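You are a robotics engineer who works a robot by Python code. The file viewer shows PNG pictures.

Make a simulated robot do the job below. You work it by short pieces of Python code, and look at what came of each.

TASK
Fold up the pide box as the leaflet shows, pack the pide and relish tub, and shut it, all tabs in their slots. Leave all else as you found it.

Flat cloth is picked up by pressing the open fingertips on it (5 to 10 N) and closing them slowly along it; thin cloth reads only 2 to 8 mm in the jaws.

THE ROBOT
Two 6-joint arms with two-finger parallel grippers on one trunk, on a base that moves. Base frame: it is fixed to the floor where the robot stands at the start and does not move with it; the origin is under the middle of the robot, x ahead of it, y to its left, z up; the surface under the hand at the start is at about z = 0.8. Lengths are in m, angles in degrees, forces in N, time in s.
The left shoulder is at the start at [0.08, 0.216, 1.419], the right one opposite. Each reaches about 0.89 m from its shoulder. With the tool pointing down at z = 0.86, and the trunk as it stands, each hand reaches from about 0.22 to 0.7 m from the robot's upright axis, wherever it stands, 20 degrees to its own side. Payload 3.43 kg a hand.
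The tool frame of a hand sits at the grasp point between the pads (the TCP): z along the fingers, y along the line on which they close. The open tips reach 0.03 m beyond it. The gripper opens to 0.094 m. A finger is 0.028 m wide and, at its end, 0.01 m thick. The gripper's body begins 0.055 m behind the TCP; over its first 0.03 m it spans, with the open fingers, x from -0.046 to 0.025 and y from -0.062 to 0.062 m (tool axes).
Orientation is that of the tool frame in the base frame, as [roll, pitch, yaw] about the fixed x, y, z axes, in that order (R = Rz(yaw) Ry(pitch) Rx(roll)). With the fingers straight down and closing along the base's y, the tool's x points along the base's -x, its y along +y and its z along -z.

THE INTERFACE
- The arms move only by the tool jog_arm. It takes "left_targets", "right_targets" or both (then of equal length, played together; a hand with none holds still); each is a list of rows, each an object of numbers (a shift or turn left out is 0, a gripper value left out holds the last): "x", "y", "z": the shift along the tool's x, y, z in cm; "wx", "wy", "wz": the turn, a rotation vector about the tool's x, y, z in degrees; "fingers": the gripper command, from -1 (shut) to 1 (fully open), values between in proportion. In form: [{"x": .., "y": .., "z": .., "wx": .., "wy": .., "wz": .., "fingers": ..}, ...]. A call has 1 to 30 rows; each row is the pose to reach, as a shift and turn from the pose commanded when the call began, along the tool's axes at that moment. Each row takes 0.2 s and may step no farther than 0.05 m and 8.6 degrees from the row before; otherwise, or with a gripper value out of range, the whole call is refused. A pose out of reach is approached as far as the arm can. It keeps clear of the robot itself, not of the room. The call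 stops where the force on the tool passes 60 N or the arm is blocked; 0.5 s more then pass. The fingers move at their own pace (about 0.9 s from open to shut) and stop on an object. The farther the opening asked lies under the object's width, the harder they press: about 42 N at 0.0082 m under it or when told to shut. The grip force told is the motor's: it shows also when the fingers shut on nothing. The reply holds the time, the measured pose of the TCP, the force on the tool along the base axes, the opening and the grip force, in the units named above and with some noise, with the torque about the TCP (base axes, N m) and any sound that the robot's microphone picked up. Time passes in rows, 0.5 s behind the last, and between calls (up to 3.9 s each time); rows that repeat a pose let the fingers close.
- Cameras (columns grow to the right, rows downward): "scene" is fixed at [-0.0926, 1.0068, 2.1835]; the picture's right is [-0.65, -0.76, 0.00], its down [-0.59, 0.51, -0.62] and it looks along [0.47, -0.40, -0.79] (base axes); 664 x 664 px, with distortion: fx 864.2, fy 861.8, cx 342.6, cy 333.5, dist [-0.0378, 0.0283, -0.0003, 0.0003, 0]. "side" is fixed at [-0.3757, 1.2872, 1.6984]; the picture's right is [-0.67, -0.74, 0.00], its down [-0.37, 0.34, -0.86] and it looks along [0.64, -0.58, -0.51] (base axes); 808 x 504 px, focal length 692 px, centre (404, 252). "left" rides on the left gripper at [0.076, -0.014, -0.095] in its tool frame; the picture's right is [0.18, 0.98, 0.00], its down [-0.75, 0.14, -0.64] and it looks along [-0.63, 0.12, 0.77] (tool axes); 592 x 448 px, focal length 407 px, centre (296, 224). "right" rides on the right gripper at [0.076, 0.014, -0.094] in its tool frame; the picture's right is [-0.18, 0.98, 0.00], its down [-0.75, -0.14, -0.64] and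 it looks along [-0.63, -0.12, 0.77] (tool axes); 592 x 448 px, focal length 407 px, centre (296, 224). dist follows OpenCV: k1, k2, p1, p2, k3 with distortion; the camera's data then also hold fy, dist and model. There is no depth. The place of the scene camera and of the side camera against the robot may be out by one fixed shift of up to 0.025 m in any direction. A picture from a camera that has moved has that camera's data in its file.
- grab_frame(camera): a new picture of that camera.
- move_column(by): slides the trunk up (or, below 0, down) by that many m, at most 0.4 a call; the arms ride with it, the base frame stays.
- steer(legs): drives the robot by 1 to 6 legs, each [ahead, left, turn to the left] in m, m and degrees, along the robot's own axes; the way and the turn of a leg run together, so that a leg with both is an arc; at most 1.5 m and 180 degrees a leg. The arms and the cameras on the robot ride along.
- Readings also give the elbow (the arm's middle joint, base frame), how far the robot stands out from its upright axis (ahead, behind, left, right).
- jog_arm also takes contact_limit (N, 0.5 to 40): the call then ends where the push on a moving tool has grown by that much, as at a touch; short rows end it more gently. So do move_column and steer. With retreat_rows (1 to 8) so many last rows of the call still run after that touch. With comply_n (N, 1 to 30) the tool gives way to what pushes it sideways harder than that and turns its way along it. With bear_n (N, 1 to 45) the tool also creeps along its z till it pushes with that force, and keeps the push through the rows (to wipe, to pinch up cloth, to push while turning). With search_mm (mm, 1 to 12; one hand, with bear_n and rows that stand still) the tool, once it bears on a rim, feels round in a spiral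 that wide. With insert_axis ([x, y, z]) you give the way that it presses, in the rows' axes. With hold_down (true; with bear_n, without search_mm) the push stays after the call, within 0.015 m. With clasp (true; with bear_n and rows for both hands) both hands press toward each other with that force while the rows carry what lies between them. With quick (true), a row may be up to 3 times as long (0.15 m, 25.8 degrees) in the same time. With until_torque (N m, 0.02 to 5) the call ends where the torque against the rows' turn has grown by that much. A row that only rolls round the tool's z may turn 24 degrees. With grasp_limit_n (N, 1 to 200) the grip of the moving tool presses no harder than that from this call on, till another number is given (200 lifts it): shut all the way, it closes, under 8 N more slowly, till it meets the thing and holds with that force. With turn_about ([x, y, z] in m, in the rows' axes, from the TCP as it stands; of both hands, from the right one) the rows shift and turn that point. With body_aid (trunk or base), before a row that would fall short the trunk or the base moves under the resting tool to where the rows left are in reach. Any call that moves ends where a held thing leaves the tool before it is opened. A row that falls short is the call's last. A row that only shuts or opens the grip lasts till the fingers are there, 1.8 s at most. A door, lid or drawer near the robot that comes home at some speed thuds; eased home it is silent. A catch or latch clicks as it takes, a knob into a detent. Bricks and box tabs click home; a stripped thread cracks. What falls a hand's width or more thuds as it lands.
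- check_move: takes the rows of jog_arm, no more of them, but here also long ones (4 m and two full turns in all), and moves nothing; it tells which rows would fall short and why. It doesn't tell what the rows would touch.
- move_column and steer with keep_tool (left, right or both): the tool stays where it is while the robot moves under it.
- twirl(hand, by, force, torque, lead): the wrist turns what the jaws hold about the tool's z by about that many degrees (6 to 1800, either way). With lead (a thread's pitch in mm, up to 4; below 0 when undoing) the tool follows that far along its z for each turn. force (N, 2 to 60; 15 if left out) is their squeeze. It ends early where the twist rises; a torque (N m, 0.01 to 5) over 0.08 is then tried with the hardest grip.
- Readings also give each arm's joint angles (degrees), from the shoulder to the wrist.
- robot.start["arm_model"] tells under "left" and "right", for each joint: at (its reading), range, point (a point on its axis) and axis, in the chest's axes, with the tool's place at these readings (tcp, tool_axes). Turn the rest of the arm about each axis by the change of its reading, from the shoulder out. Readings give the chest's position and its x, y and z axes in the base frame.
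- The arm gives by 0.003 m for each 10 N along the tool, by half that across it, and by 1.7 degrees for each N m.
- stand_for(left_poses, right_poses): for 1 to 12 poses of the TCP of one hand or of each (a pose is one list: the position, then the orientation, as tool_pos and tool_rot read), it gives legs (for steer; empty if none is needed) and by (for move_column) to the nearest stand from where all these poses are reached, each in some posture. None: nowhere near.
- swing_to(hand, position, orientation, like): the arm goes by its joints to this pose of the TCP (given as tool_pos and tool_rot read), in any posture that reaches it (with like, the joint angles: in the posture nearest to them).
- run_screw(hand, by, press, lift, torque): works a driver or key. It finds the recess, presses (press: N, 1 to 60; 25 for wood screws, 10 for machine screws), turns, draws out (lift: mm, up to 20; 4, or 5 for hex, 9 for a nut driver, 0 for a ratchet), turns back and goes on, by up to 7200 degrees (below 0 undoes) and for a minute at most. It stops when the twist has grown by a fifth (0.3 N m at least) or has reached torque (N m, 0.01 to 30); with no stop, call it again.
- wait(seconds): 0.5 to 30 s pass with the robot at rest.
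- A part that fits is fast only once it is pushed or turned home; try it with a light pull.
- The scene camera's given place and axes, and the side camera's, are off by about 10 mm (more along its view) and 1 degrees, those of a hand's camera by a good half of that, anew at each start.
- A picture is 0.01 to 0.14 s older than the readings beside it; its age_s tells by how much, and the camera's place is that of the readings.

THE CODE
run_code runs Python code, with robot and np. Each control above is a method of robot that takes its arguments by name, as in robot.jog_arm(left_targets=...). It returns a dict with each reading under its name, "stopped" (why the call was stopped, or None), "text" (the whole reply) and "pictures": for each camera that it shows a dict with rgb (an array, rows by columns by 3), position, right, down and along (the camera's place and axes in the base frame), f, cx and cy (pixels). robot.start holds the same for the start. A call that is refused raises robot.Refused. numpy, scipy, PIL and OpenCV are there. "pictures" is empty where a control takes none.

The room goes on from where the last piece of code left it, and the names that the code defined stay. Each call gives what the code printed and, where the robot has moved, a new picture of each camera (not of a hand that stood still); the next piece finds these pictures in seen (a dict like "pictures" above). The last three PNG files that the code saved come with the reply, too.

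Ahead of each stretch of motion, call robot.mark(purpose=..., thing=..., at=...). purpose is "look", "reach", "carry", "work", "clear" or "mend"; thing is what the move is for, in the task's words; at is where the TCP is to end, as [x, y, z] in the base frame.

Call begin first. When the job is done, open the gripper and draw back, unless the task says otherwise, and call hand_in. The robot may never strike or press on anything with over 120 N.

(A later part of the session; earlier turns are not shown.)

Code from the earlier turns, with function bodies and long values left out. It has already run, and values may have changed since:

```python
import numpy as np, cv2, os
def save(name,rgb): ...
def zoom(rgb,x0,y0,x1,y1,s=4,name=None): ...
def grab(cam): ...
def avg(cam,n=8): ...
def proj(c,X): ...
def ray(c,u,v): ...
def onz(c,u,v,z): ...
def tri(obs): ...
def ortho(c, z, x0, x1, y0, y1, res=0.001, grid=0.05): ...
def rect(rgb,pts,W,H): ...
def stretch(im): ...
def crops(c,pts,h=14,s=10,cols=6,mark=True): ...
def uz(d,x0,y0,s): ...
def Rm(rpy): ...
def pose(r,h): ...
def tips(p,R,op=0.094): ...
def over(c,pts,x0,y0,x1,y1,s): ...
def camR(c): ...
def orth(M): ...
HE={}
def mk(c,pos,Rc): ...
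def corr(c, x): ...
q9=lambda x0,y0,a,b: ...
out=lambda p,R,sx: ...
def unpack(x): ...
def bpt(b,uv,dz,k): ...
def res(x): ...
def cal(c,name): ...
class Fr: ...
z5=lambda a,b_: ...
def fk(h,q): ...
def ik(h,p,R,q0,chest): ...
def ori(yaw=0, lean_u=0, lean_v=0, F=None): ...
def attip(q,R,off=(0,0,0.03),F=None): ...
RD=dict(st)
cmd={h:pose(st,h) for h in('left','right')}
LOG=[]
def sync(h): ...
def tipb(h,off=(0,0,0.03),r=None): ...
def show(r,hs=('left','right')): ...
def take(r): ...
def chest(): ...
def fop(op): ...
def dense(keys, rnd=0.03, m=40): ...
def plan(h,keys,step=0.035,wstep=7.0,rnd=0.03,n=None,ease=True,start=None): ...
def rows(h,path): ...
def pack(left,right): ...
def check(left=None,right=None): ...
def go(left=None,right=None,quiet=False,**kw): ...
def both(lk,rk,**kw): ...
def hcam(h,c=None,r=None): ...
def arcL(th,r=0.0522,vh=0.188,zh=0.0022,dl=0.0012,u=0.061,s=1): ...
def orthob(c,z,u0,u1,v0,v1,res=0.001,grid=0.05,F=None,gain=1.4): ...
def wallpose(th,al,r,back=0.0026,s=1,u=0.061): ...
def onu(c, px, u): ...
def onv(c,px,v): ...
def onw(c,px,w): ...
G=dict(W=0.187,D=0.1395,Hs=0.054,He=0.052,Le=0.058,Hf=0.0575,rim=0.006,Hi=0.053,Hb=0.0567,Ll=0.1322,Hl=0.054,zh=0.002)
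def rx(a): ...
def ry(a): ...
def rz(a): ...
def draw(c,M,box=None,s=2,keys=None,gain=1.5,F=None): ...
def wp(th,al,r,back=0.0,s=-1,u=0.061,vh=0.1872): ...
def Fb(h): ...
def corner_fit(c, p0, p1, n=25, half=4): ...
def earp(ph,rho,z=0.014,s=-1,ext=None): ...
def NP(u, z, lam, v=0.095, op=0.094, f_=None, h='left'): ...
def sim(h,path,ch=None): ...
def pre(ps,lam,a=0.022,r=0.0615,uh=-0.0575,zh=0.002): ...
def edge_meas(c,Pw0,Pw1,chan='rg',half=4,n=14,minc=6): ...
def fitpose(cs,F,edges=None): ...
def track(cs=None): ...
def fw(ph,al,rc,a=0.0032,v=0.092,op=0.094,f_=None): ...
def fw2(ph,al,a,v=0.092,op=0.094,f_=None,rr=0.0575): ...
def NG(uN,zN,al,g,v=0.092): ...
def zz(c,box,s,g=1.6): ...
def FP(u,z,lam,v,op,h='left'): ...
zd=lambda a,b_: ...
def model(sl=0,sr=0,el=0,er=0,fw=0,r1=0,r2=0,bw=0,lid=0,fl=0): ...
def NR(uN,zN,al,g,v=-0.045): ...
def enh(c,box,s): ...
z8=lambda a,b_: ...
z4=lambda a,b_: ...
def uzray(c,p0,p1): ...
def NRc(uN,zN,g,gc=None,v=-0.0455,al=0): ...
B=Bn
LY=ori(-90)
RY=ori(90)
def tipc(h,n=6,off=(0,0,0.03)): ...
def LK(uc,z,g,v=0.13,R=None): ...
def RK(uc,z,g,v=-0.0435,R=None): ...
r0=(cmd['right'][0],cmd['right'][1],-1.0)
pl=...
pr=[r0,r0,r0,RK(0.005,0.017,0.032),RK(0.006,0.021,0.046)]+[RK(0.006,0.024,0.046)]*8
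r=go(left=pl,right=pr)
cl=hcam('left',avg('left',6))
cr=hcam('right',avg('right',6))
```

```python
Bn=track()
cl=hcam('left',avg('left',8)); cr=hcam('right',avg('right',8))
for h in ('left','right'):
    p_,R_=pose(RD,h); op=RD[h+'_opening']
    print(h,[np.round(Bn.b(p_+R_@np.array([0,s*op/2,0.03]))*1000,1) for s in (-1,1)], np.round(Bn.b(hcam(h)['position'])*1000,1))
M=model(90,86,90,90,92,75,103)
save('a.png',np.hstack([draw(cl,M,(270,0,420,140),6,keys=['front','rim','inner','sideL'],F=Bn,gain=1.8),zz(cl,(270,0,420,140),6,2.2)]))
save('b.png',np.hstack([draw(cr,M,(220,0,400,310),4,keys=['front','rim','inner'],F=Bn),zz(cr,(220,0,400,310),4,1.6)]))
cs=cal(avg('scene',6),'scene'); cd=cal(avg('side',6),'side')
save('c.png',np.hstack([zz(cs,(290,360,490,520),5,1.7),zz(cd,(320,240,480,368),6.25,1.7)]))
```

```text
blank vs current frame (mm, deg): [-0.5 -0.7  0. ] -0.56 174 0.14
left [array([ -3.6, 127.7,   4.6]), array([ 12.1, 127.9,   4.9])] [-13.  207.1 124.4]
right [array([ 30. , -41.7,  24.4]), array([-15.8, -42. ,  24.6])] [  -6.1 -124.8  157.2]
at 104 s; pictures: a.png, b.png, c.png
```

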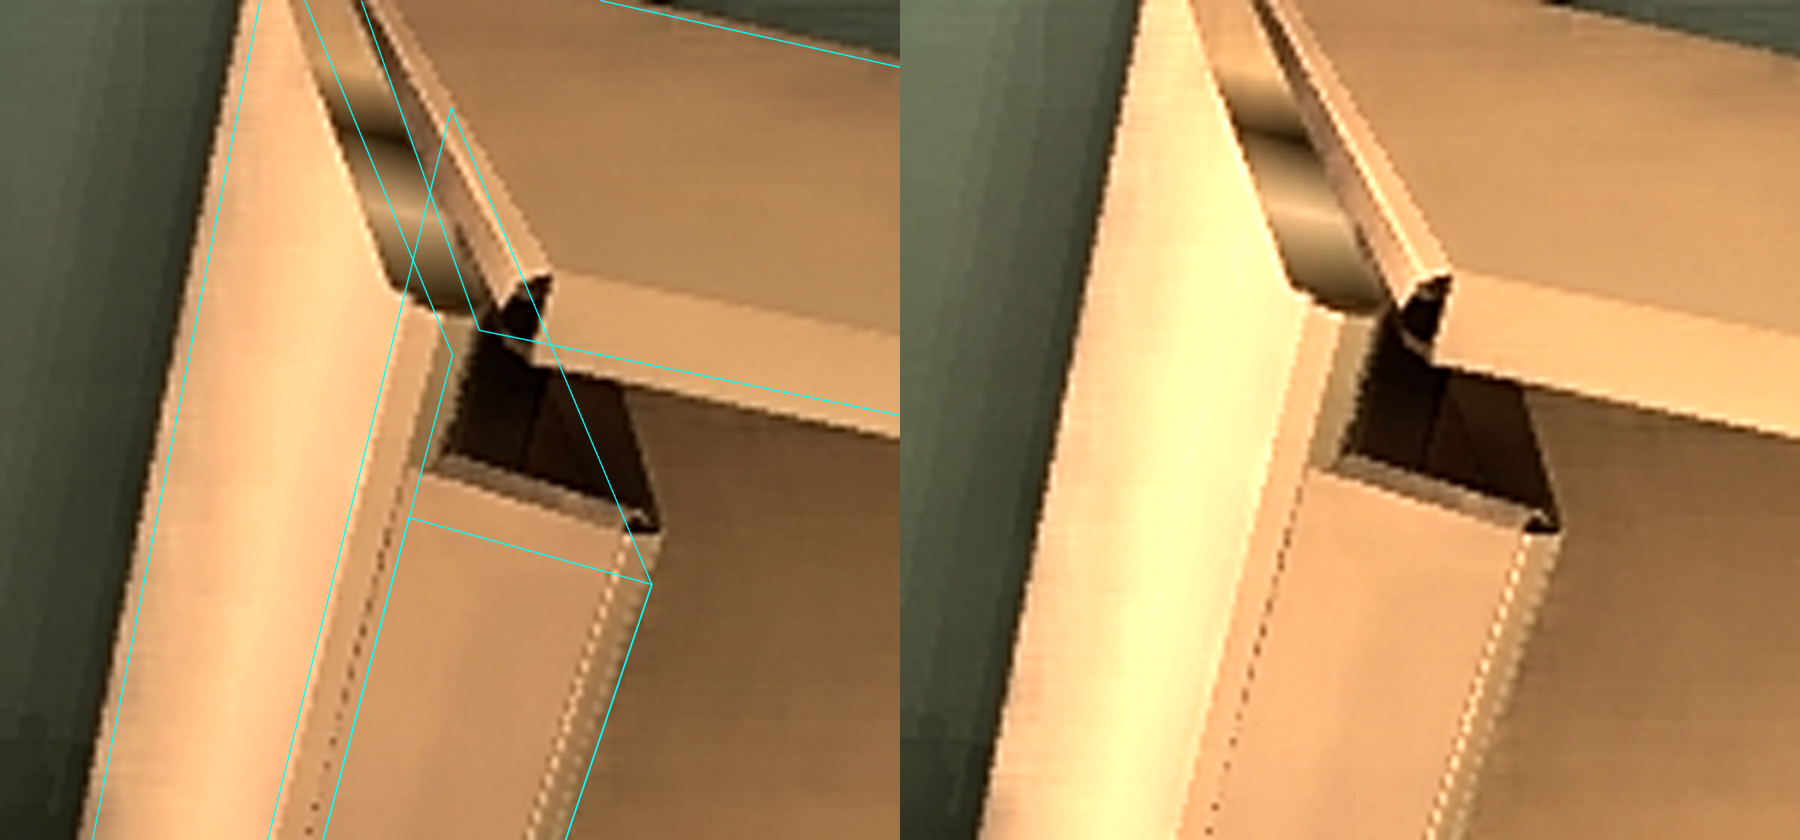

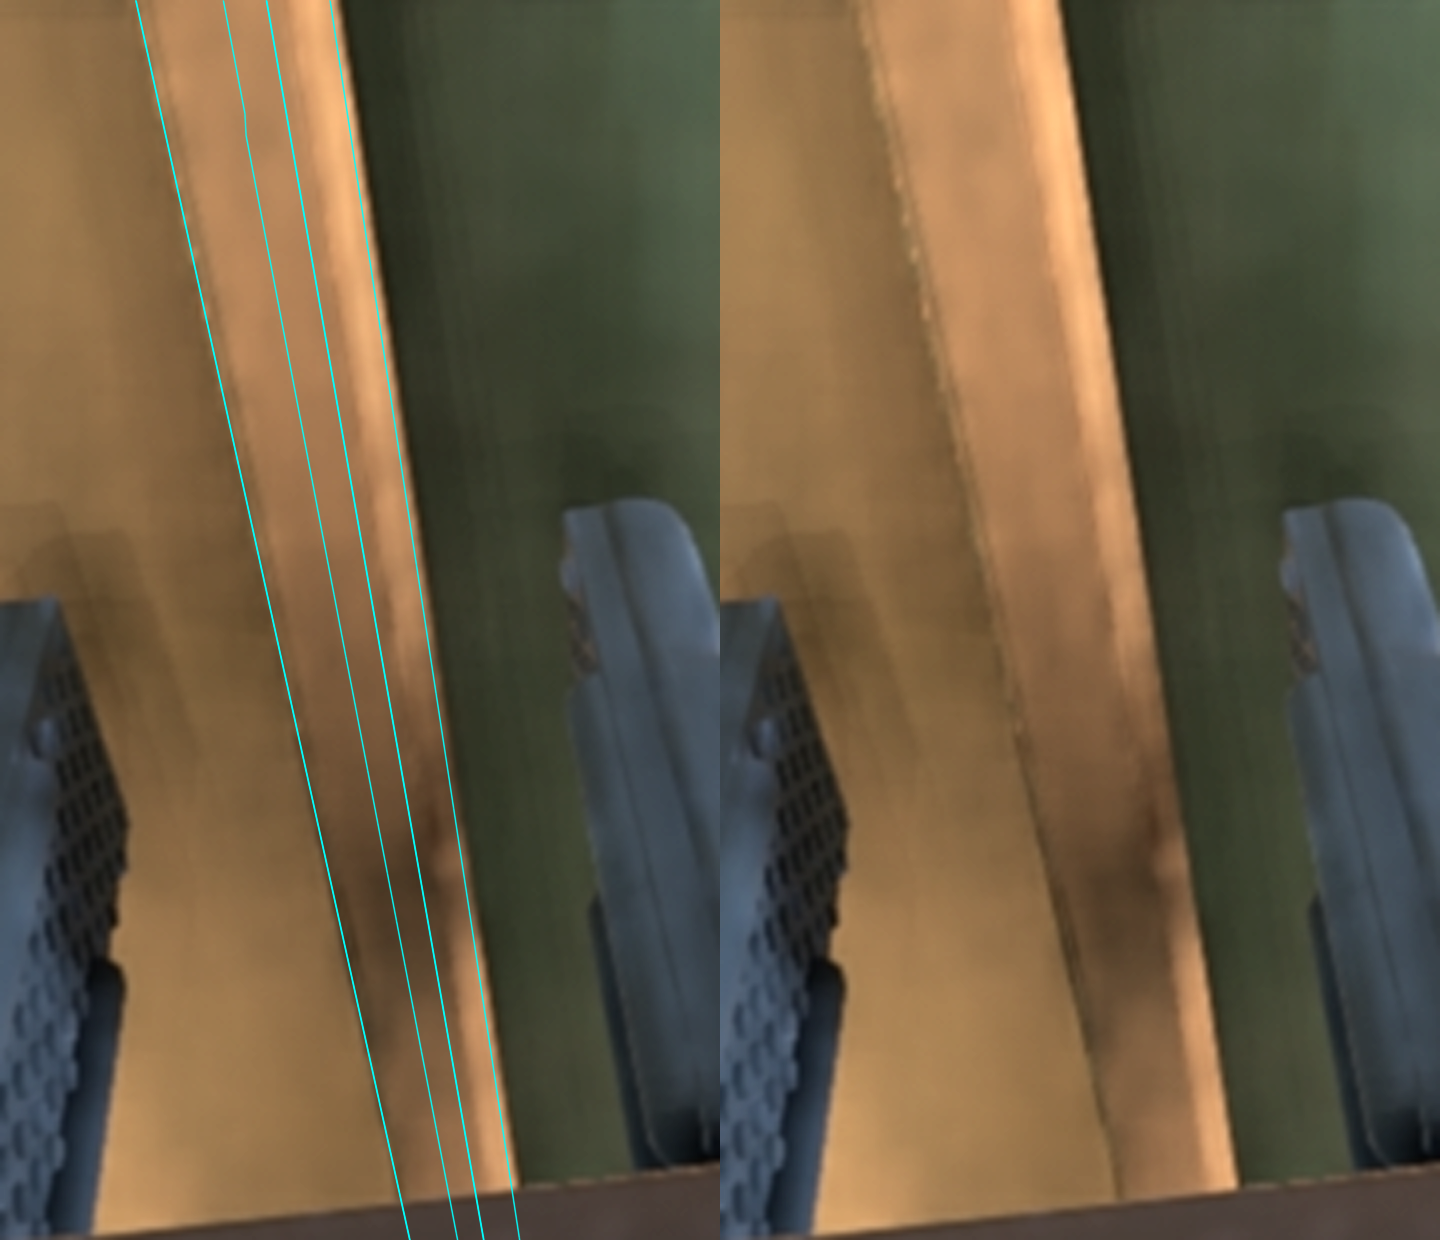

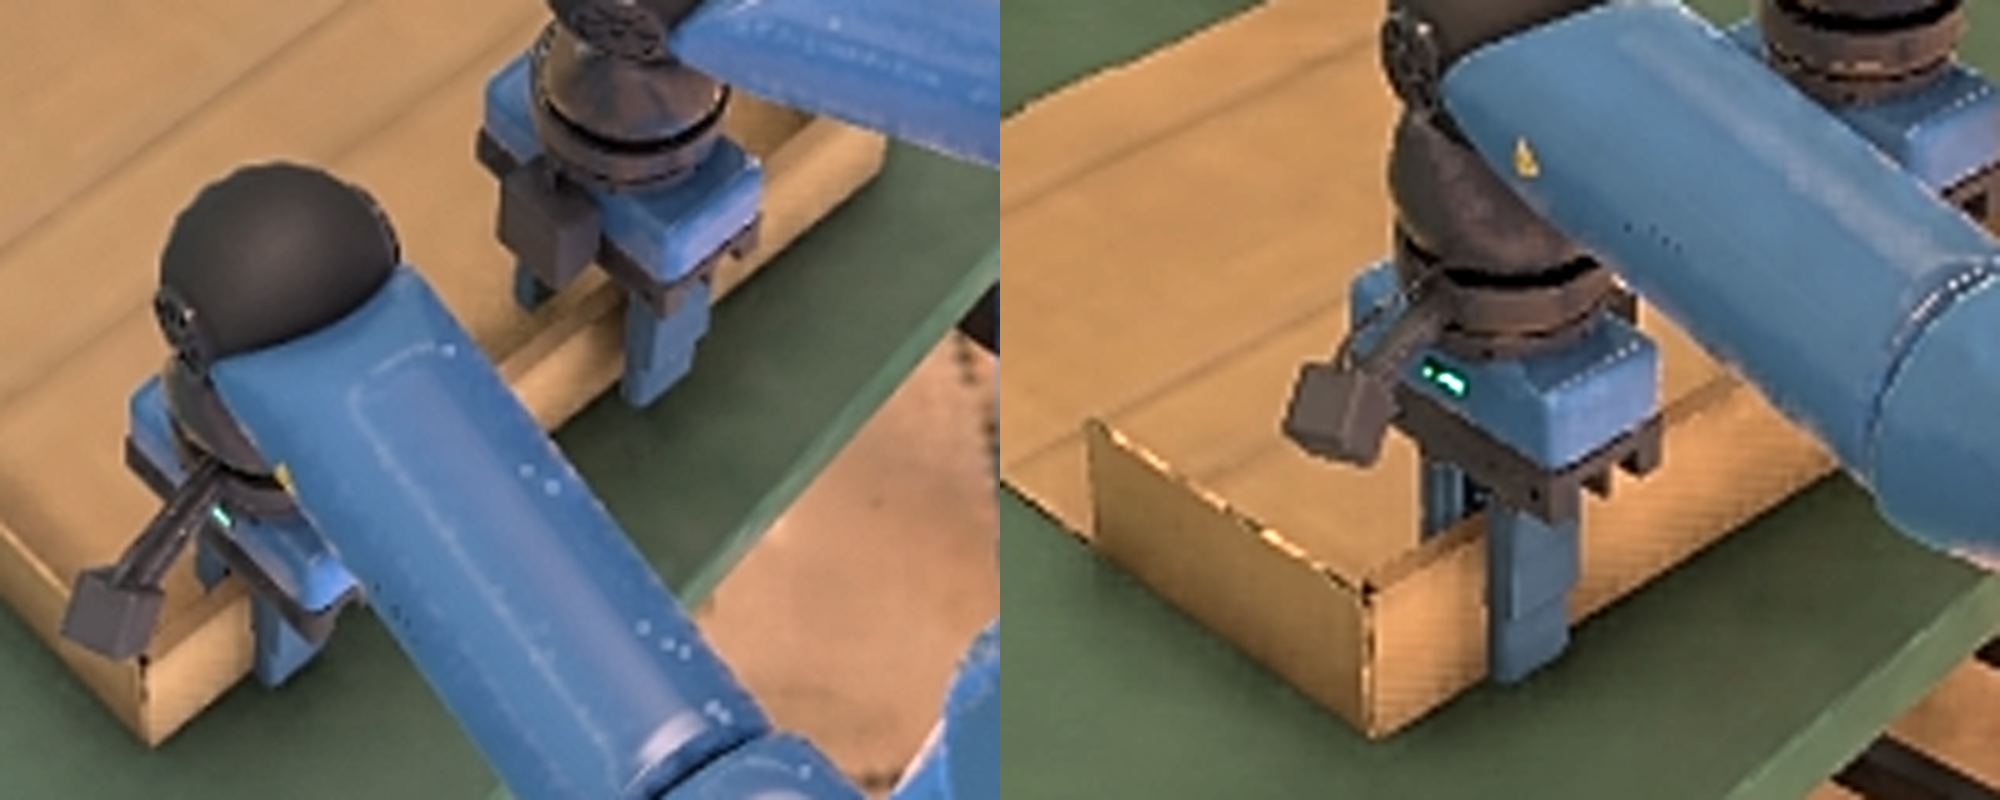

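```python
from scipy.optimize import least_squares
t_,Rc_=HE['left_c']; c_=mk(cl,t_,Rc_)   # camera in tool frame
def sym(pn,pf,op):
    def f(q): return np.r_[proj(c_,np.array([[q[0],-(op/2+q[1]),q[2]]]))[0]-pn, proj(c_,np.array([[q[0],(op/2+q[1]),q[2]]]))[0]-pf]
    s=least_squares(f,[0.014,0,0.02]); return np.round(s.x*1000,1), np.round(s.fun,1)
cv=lambda x,y:(np.array([x,y])+.5)/3-.5+[160,0]
print('tip inner corner',sym(cv(222,407),cv(626,480),0.0441))
print('upper section inner corner',sym(cv(221,565),cv(627,627),0.0441))
print('upper section outer corner',sym(cv(36,535),cv(803,650),0.0441))
print('far side upper',sym(cv(203,740),cv(566,795),0.0441))
B=Bn
cv2_=lambda x,y:(np.array([x,y])+.5)/6-.5+[270,0]
for n,q,v in [('front top outer',(392,288),0.1875),('front top inner',(478,315),0.1875),('rim end, hinge1 side top',(425,472),0.183),('rim end hinge2 top',(625,530),0.183),('inner wall top face',(662,530),0.183),('inner wall face lower',(624,385),0.183),('inner wall back?',(548,372),0.183),('side top front',(550,272),0.1888),('side top inner',(532,362),0.1862)]:
    print(n,np.round(onv(cl,cv2_(*q),v)*1000,1))
```

```text
tip inner corner (array([12.9,  1.1, 31.4]), array([-0.2,  0.9,  0.2, -1. ]))
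upper section inner corner (array([11.6, -2.3,  4.2]), array([-0. ,  0.1,  0. , -0.1]))
upper section outer corner (array([14.2, 14. ,  1.1]), array([ 0. , -0.3, -0. ,  0.3]))
far side upper (array([-10.8,  -2.4,   3.5]), array([-0.1,  1. ,  0.1, -1. ]))
front top outer [ -1.3 187.5  52.5]
front top inner [  1.1 187.5  53.4]
rim end, hinge1 side top [  0.8 183.   53.6]
rim end hinge2 top [  6.6 183.   55.2]
inner wall top face [  7.9 183.   54.6]
inner wall face lower [  8.9 183.   41.7]
inner wall back? [  6.2 183.   41.9]
side top front [  3.  188.8  52.7]
side top inner [  3.3 186.2  52.2]
at 104 s; pictures: none, as the robot has not moved
```

```python
for h in ('left','right'):
    print(h,[(round(l['time'],0),l[h+'_opening'],l[h+'_finger_force']) for l in LOG if h+'_opening' in l and l[h+'_opening']<0.02])
save('a.png',zz(cl,(170,120,440,370),6,2.2))
save('b.png',zz(cr,(130,110,470,320),5,2.2))
```

```text
left [(104.0, 0.0157, 39.0)]
right [(92.0, 0.0172, 36.4)]
at 104 s; pictures: a.png, b.png
```

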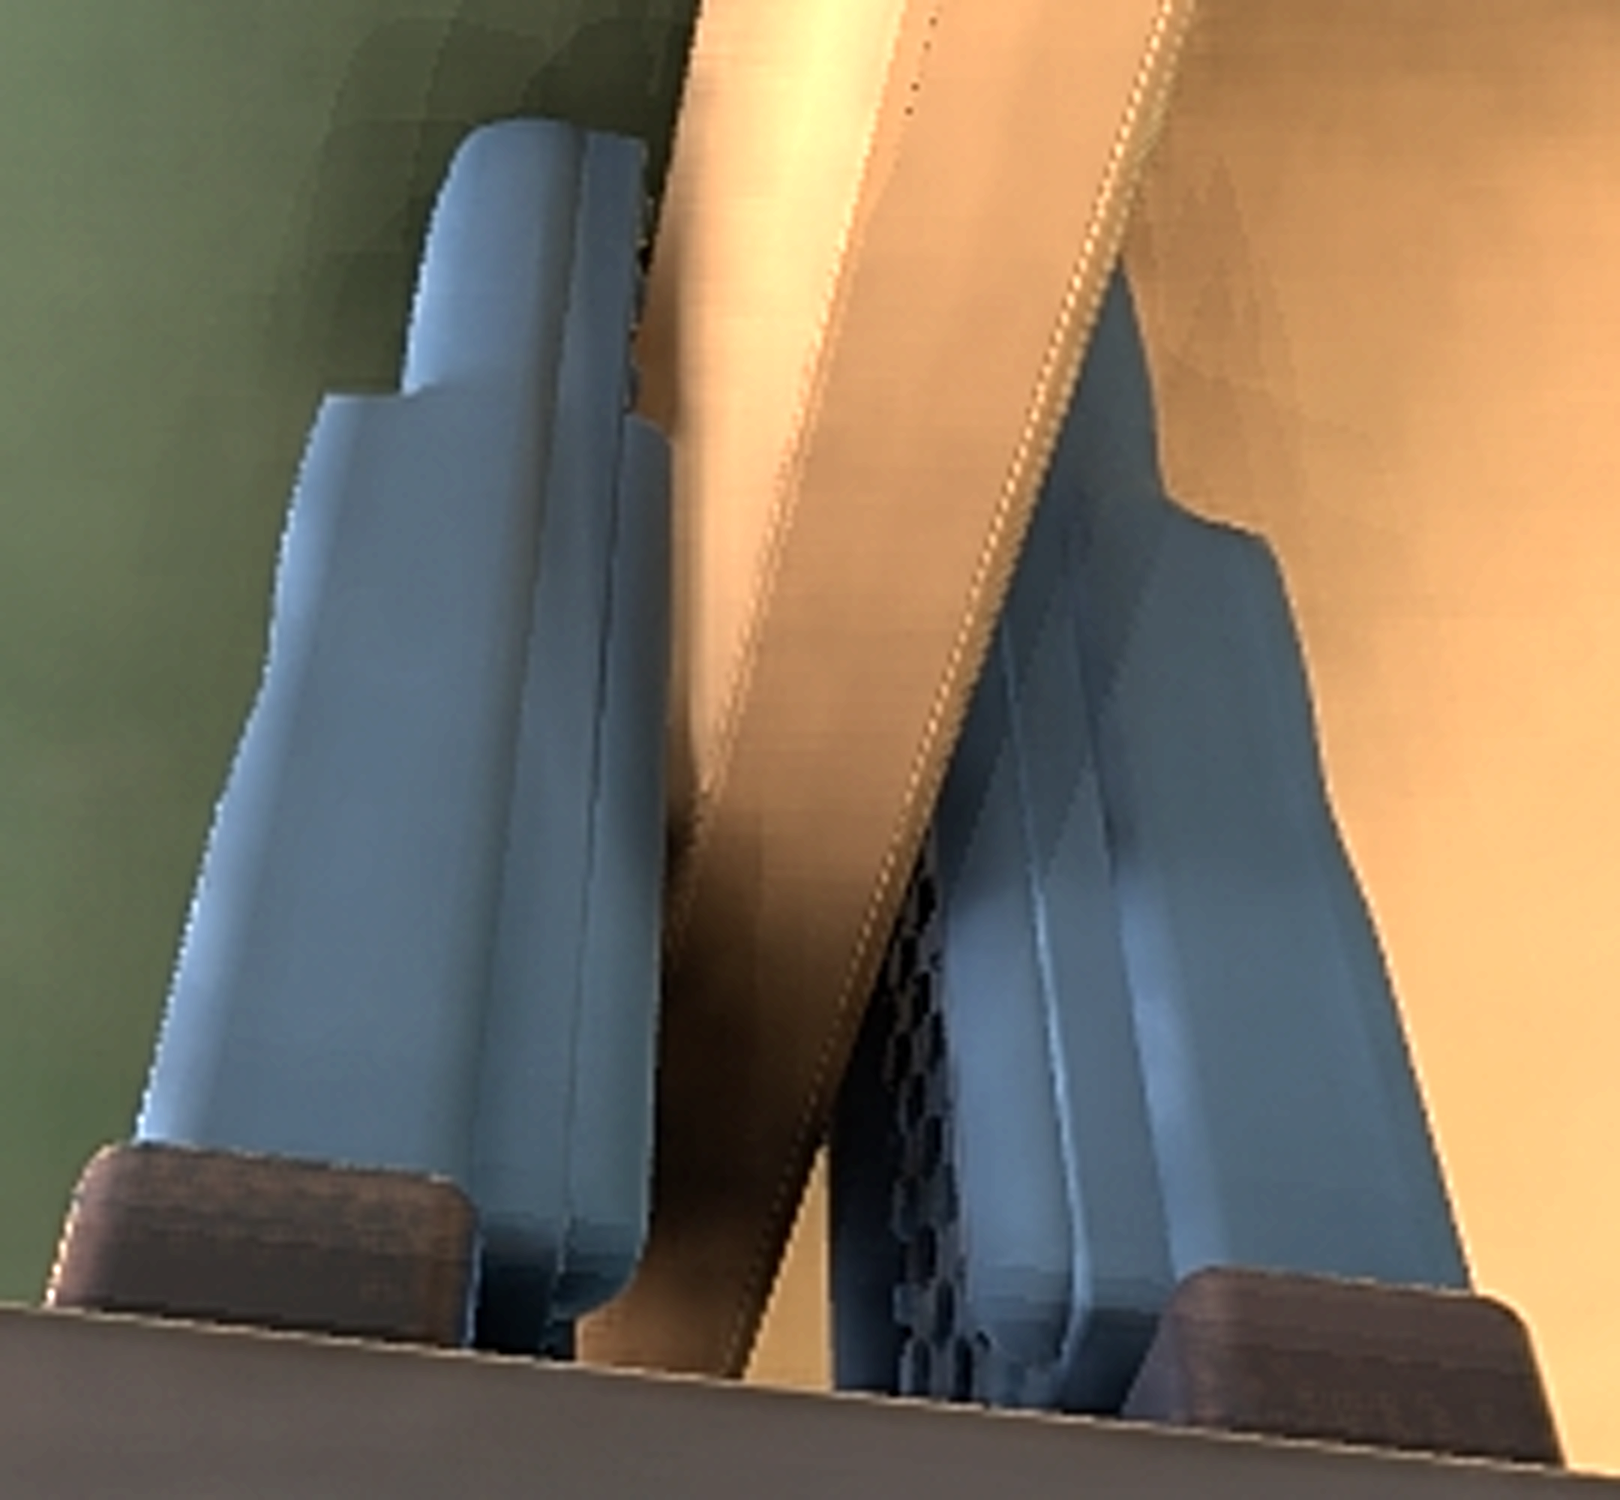

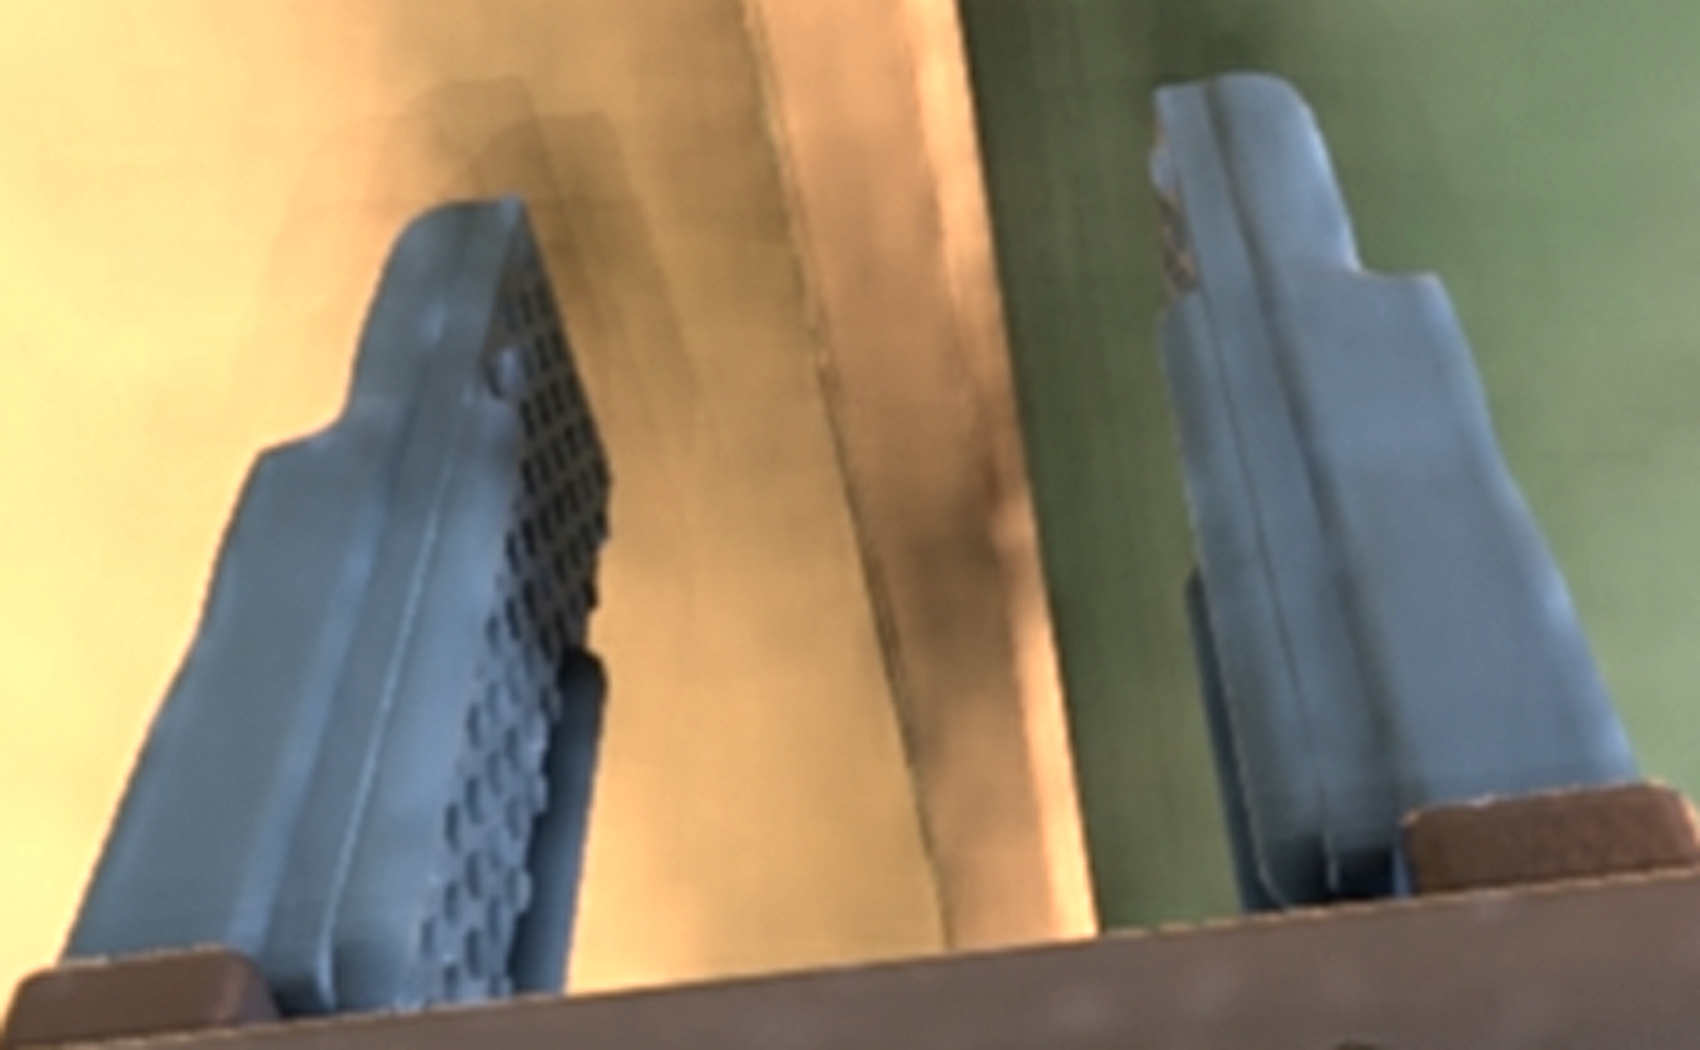

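```python
LY=ori(-90); RY=ori(90)
def RF(u,z,lam,g,gc=None,v=-0.043):
    k=FP(u,z,lam,v,g,'right'); return (k[0],k[1],fop(g if gc is None else gc))
k1=RF(0.019,0.0072,-13,0.042)
p=plan('right',[k1],step=0.012,wstep=5)
p+=[RF(0.0155,0.0072,-13,0.034),RF(0.0125,0.0072,-13,0.027),RF(0.0095,0.0072,-13,0.0235,0.018)]+[RF(0.0065,0.0075,-13,0.021,0.0)]*5
check(right=p)
robot.mark(purpose='work',thing='inner wall of the pide box',at=list(map(float,p[-1][0])))
r=go(right=p)
print('N',np.round(tipb('right',(0,RD['right_opening']/2,0.03))*1000,1),'F',np.round(tipb('right',(0,-RD['right_opening']/2,0.03))*1000,1))
cl=hcam('left',avg('left',6)); cr=hcam('right',avg('right',6))
save('a.png',np.hstack([zz(cl,(270,0,420,140),6,2.2),zz(cr,(200,0,410,280),3,1.7)]))
```

```text
every row is in reach
t 107.2 stopped: None
  > left_mean force: [0.22, 0.68, 4.33]
  > right_mean force: [1.5, 1.37, 4.06]
  > right joints allow a turn about the tool's z of: [230.0, -110.0]
 left  tip(box) [  1.4 128.4   6.2] cmd-err [-0.5 -2.3  2.2] rot-err [-0.   0.6  0.1] F(box) [0.3 0.8 4.8] T [-0.02  0.16  0.  ] open 0.0127 grip 37.5
 right tip(box) [ -0.1 -41.7  14.2] cmd-err [2.3 1.3 4.6] rot-err [ 0.1 -2.5  0.3] F(box) [2.2 1.7 4.2] T [ 0.04 -1.39  0.26] open 0.018 grip 37.8
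N [ -9.  -41.7  15.8] F [  8.7 -41.6  12.6]
at 107 s; pictures: scene, right, side, a.png
```

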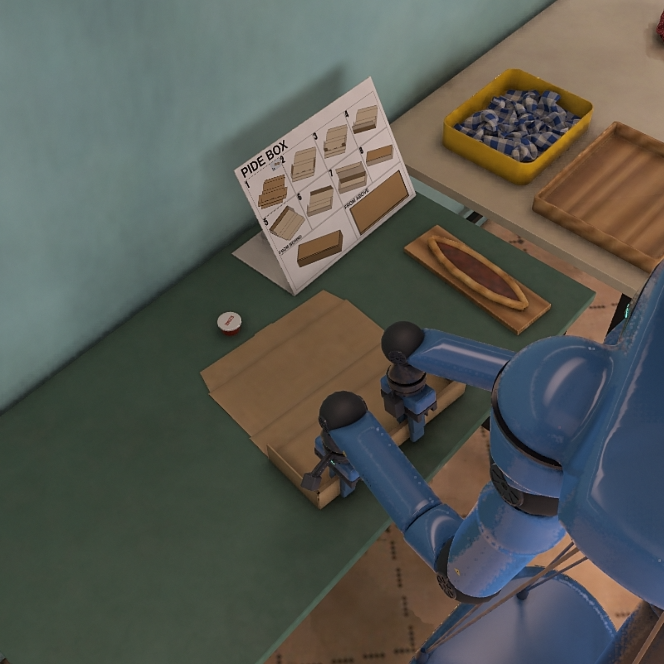

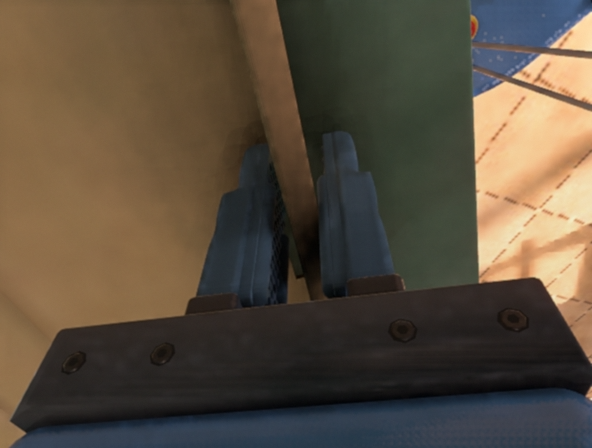

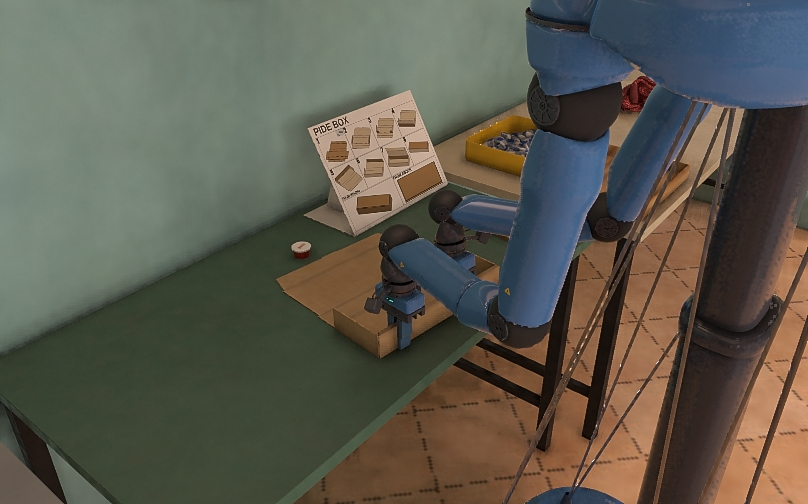

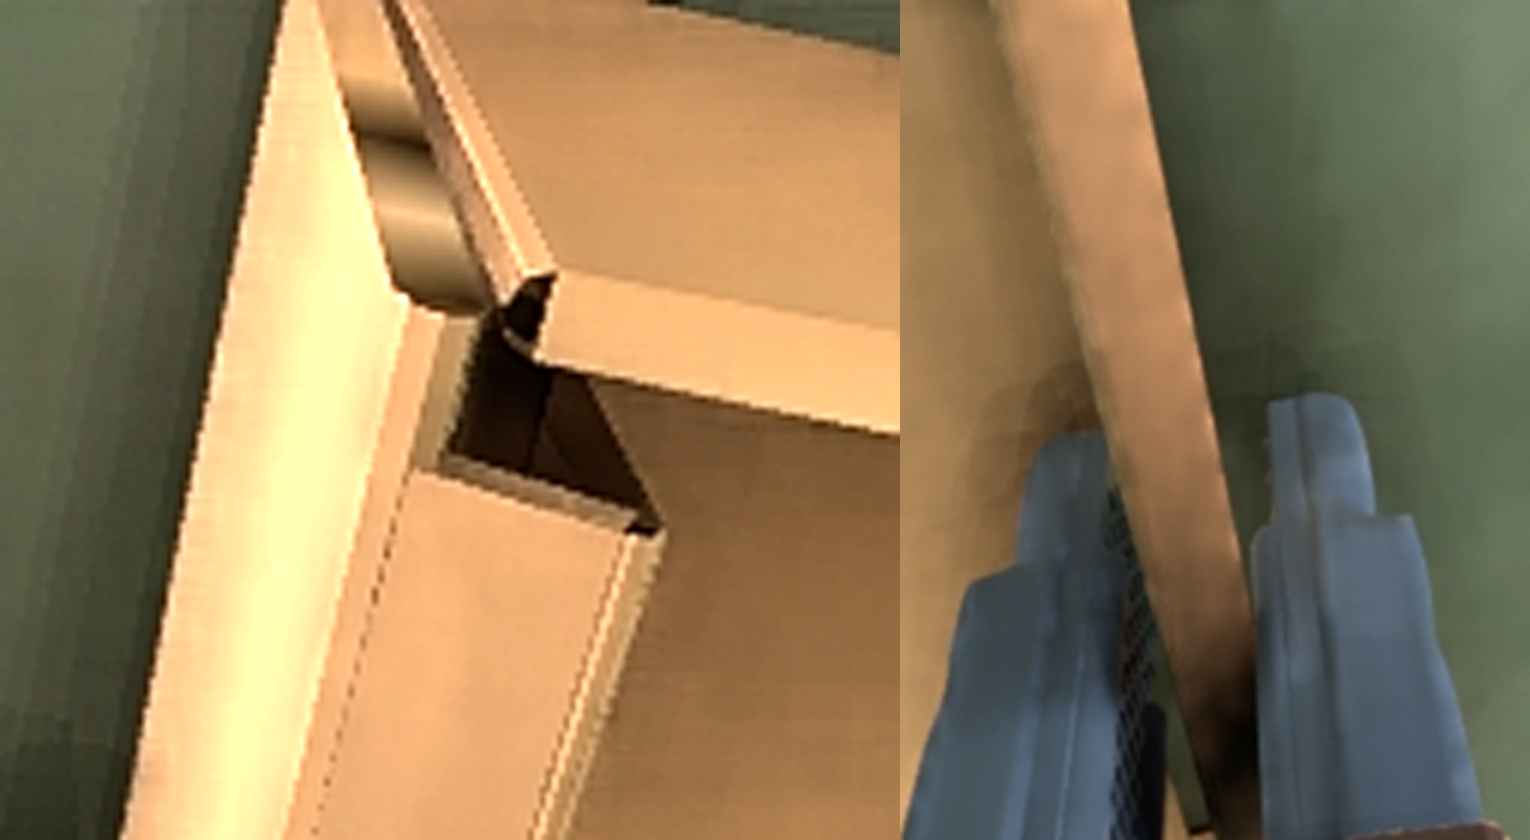

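```python
for n,q,v in [('front top outer',(392,288),0.1875),('inner wall top face',(665,528),0.183),('inner wall face lower',(588,375),0.183)]:
    print(n,np.round(onv(cl,cv2_(*q),v)*1000,1))
pl=[LK(0.002,0.005,0.024),LK(0.002,0.007,0.032)]
pl+=plan('left',[LK(0.002,0.072,0.032,v=0.122),LK(-0.0155,0.072,0.032,v=0.108),LK(-0.0155,0.064,0.032,v=0.106)],step=0.022,rnd=0.006,start=pl[-1])
pr=[(cmd['right'][0],cmd['right'][1],-1.0)]*len(pl)
robot.mark(purpose='reach',thing='top of the inner wall',at=list(map(float,pl[-1][0])))
r=go(left=pl,right=pr,grasp_limit_n=18)
print('N',np.round(tipb('right',(0,RD['right_opening']/2,0.03))*1000,1),'F',np.round(tipb('right',(0,-RD['right_opening']/2,0.03))*1000,1))
```

```text
front top outer [ -2.5 187.5  52.8]
inner wall top face [  6.9 183.   54.8]
inner wall face lower [  6.2 183.   41.4]
t 109.2 stopped: None
  > left joints allow a turn about the tool's z of: [90.0, -250.0]
  > right joints allow a turn about the tool's z of: [230.0, -110.0]
 left  tip(box) [-15.9 103.7  63.4] cmd-err [-0.4 -2.1 -0.6] rot-err [-0.3 -0.   0.2] F(box) [-0.8  0.4 -0.1] T [-0.04  0.05 -0.04] open 0.0318 grip 0.1
 right tip(box) [ -1.  -41.8  14.6] cmd-err [1.9 1.2 4.9] rot-err [ 0.  -1.5  0.2] F(box) [1.  0.9 6.8] T [ 0.02 -0.89  0.24] open 0.0186 grip 20.8
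N [-10.1 -41.8  16.5] F [  8.1 -41.8  12.7]
at 109 s; pictures: scene, left, side
```

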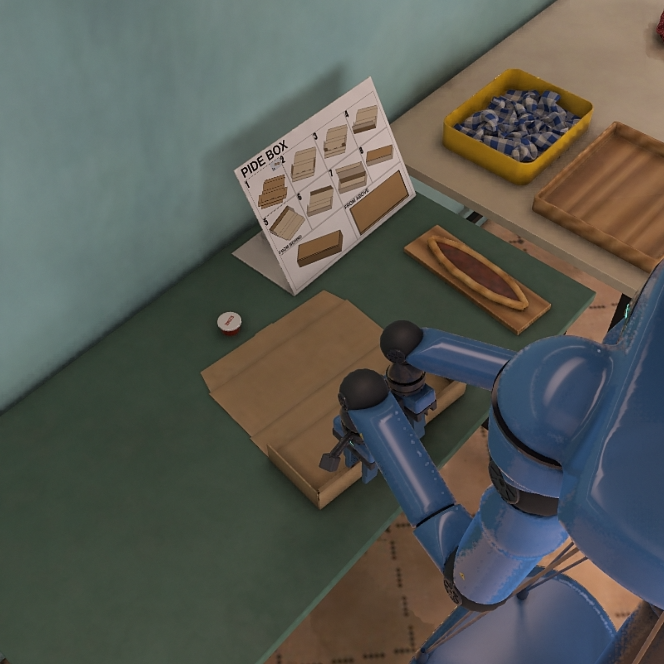

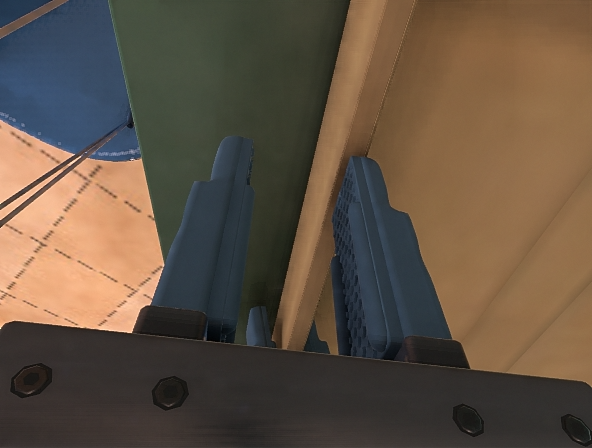

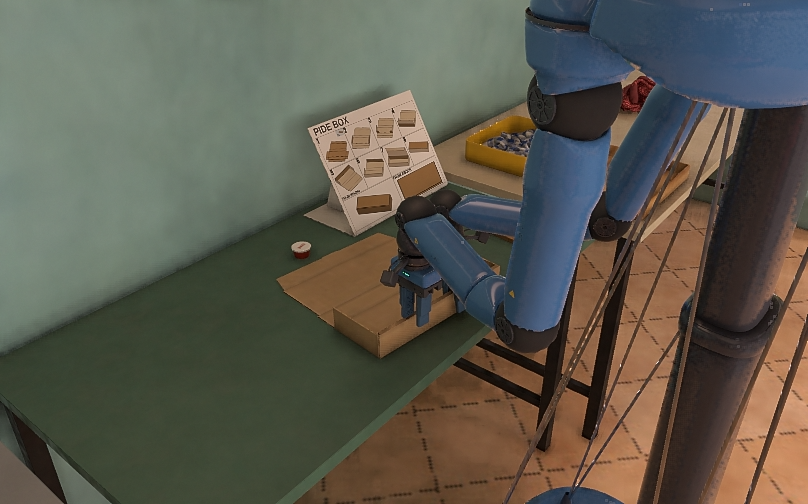

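```python
pl=[LK(-0.0148,0.060,0.032,v=0.106),LK(-0.0148,0.057,0.032,v=0.106)]+[LK(-0.0148,0.056,0.032,v=0.106)]*5
robot.mark(purpose='work',thing='tabs of the inner wall into their slots',at=list(map(float,pl[-1][0])))
r=go(left=pl,bear_n=28)
print('N',np.round(tipb('right',(0,RD['right_opening']/2,0.03))*1000,1),'F',np.round(tipb('right',(0,-RD['right_opening']/2,0.03))*1000,1))
```

```text
t 110.8 stopped: None
  > left_mean force: [-7.07, 1.77, 28.07]
  > right_mean force: [6.07, 2.78, -0.3]
  > left joints allow a turn about the tool's z of: [90.0, -250.0]
 left  tip(box) [-16.5 104.6  59.2] cmd-err [-2.3 -1.3  3.2] rot-err [-0.1 -1.1  0.2] F(box) [-6.2  2.7 26.9] T [ 0.19 -0.32  0.01] open 0.0312 grip 0.2
 right tip(box) [ -1.7 -40.6  11.9] cmd-err [1.4 2.2 2.2] rot-err [ 0.3 -1.3  0.3] F(box) [ 5.6  2.6 -0.2] T [ 0.01 -0.75  0.07] open 0.0193 grip 19.1
N [-11.2 -40.7  13.9] F [  7.7 -40.6  10. ]
at 111 s; pictures: scene, left, side
```

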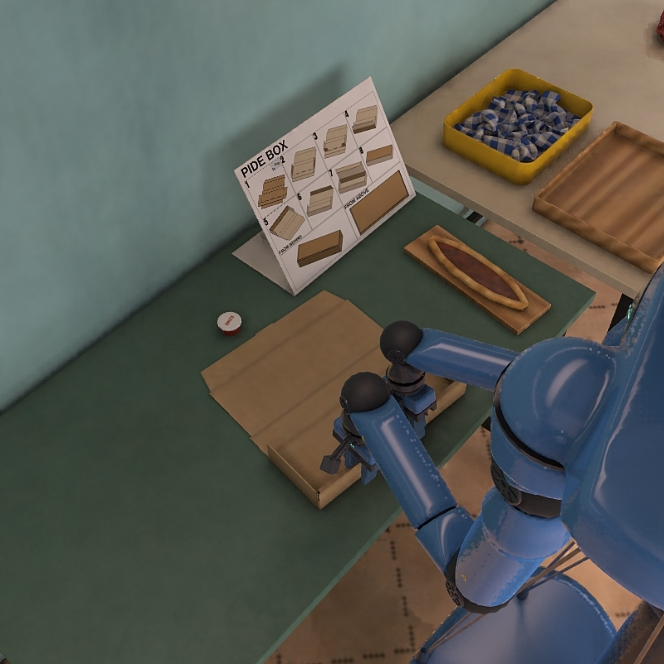

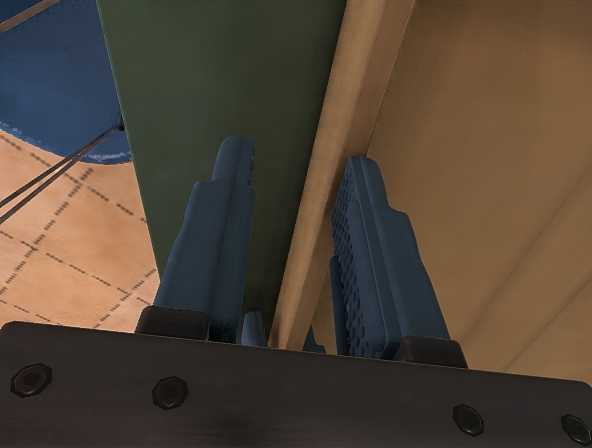

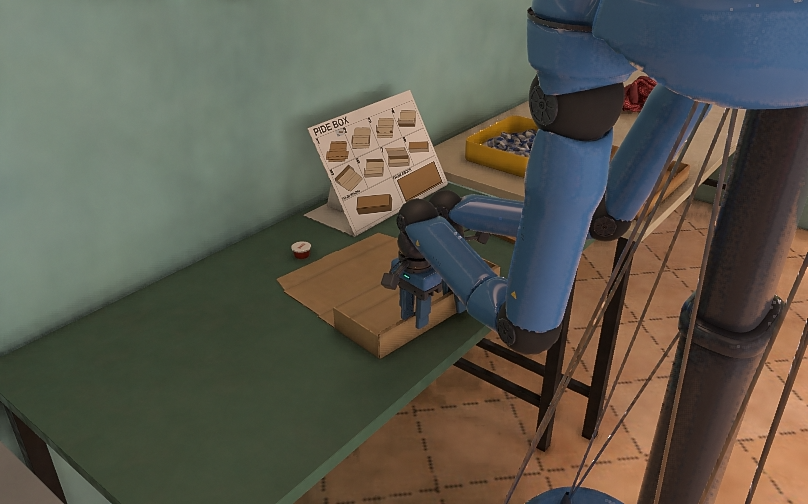

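```python
ks=set()
for l in LOG:
    for line in l['text'].split('\n'):
        ks.add(line.split(':')[0])
        if any(w in line.lower() for w in('click','sound','hear','thud')): print(l.get('time'),line)
print(ks)
Bn=track()
cl=hcam('left',avg('left',8)); cr=hcam('right',avg('right',8))
M=model(90,86,90,90,91,88,93)
save('a.png',np.hstack([draw(cl,M,(240,0,440,350),3.5,keys=['front','rim','inner'],F=Bn,gain=1.8),zz(cl,(240,0,440,350),3.5,1.9)]))
save('b.png',np.hstack([draw(cr,M,(200,0,400,310),4,keys=['front','rim','inner'],F=Bn),zz(cr,(200,0,400,310),4,1.9)]))
cs=cal(avg('scene',8),'scene'); cd=cal(avg('side',8),'side')
save('c.png',np.hstack([zz(cs,(290,460,350,520),14,1.7),zz(cd,(355,310,415,370),14,1.7)]))
print(G)
```

```text
{'left_tool_rot', "right joints allow a turn about the tool's z of", 'left_torque', 'chest position', 'stopped in row 7 (right hand)', 'right_wrist_force', 'left_elbow', 'left_wrist_force', 'right_opening', 'right_still pressing with', 'right_mean force', 'right_joint angles', 'left_tool_pos', 'left_still pressing with', 'trunk travel left (down, up)', 'left_finger_force', 'left_mean force', 'stands out', 'right_torque', 'right_finger_force', 'right_elbow', 'left_joint angles', 'time', 'chest axes', 'left_opening', "left joints allow a turn about the tool's z of", 'right_tool_pos', 'robot x, y, heading', 'right_tool_rot'}
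blank vs current frame (mm, deg): [1.6 0.5 0. ] 0.48 180 0.15
{'W': 0.1875, 'D': 0.1395, 'Hs': 0.0528, 'He': 0.051, 'Le': 0.058, 'Hf': 0.0555, 'rim': 0.007, 'Hi': 0.052, 'Hb': 0.0567, 'Ll': 0.1322, 'Hl': 0.054, 'zh': 0.002, 'u0': -0.002}
at 111 s; pictures: a.png, b.png, c.png
```

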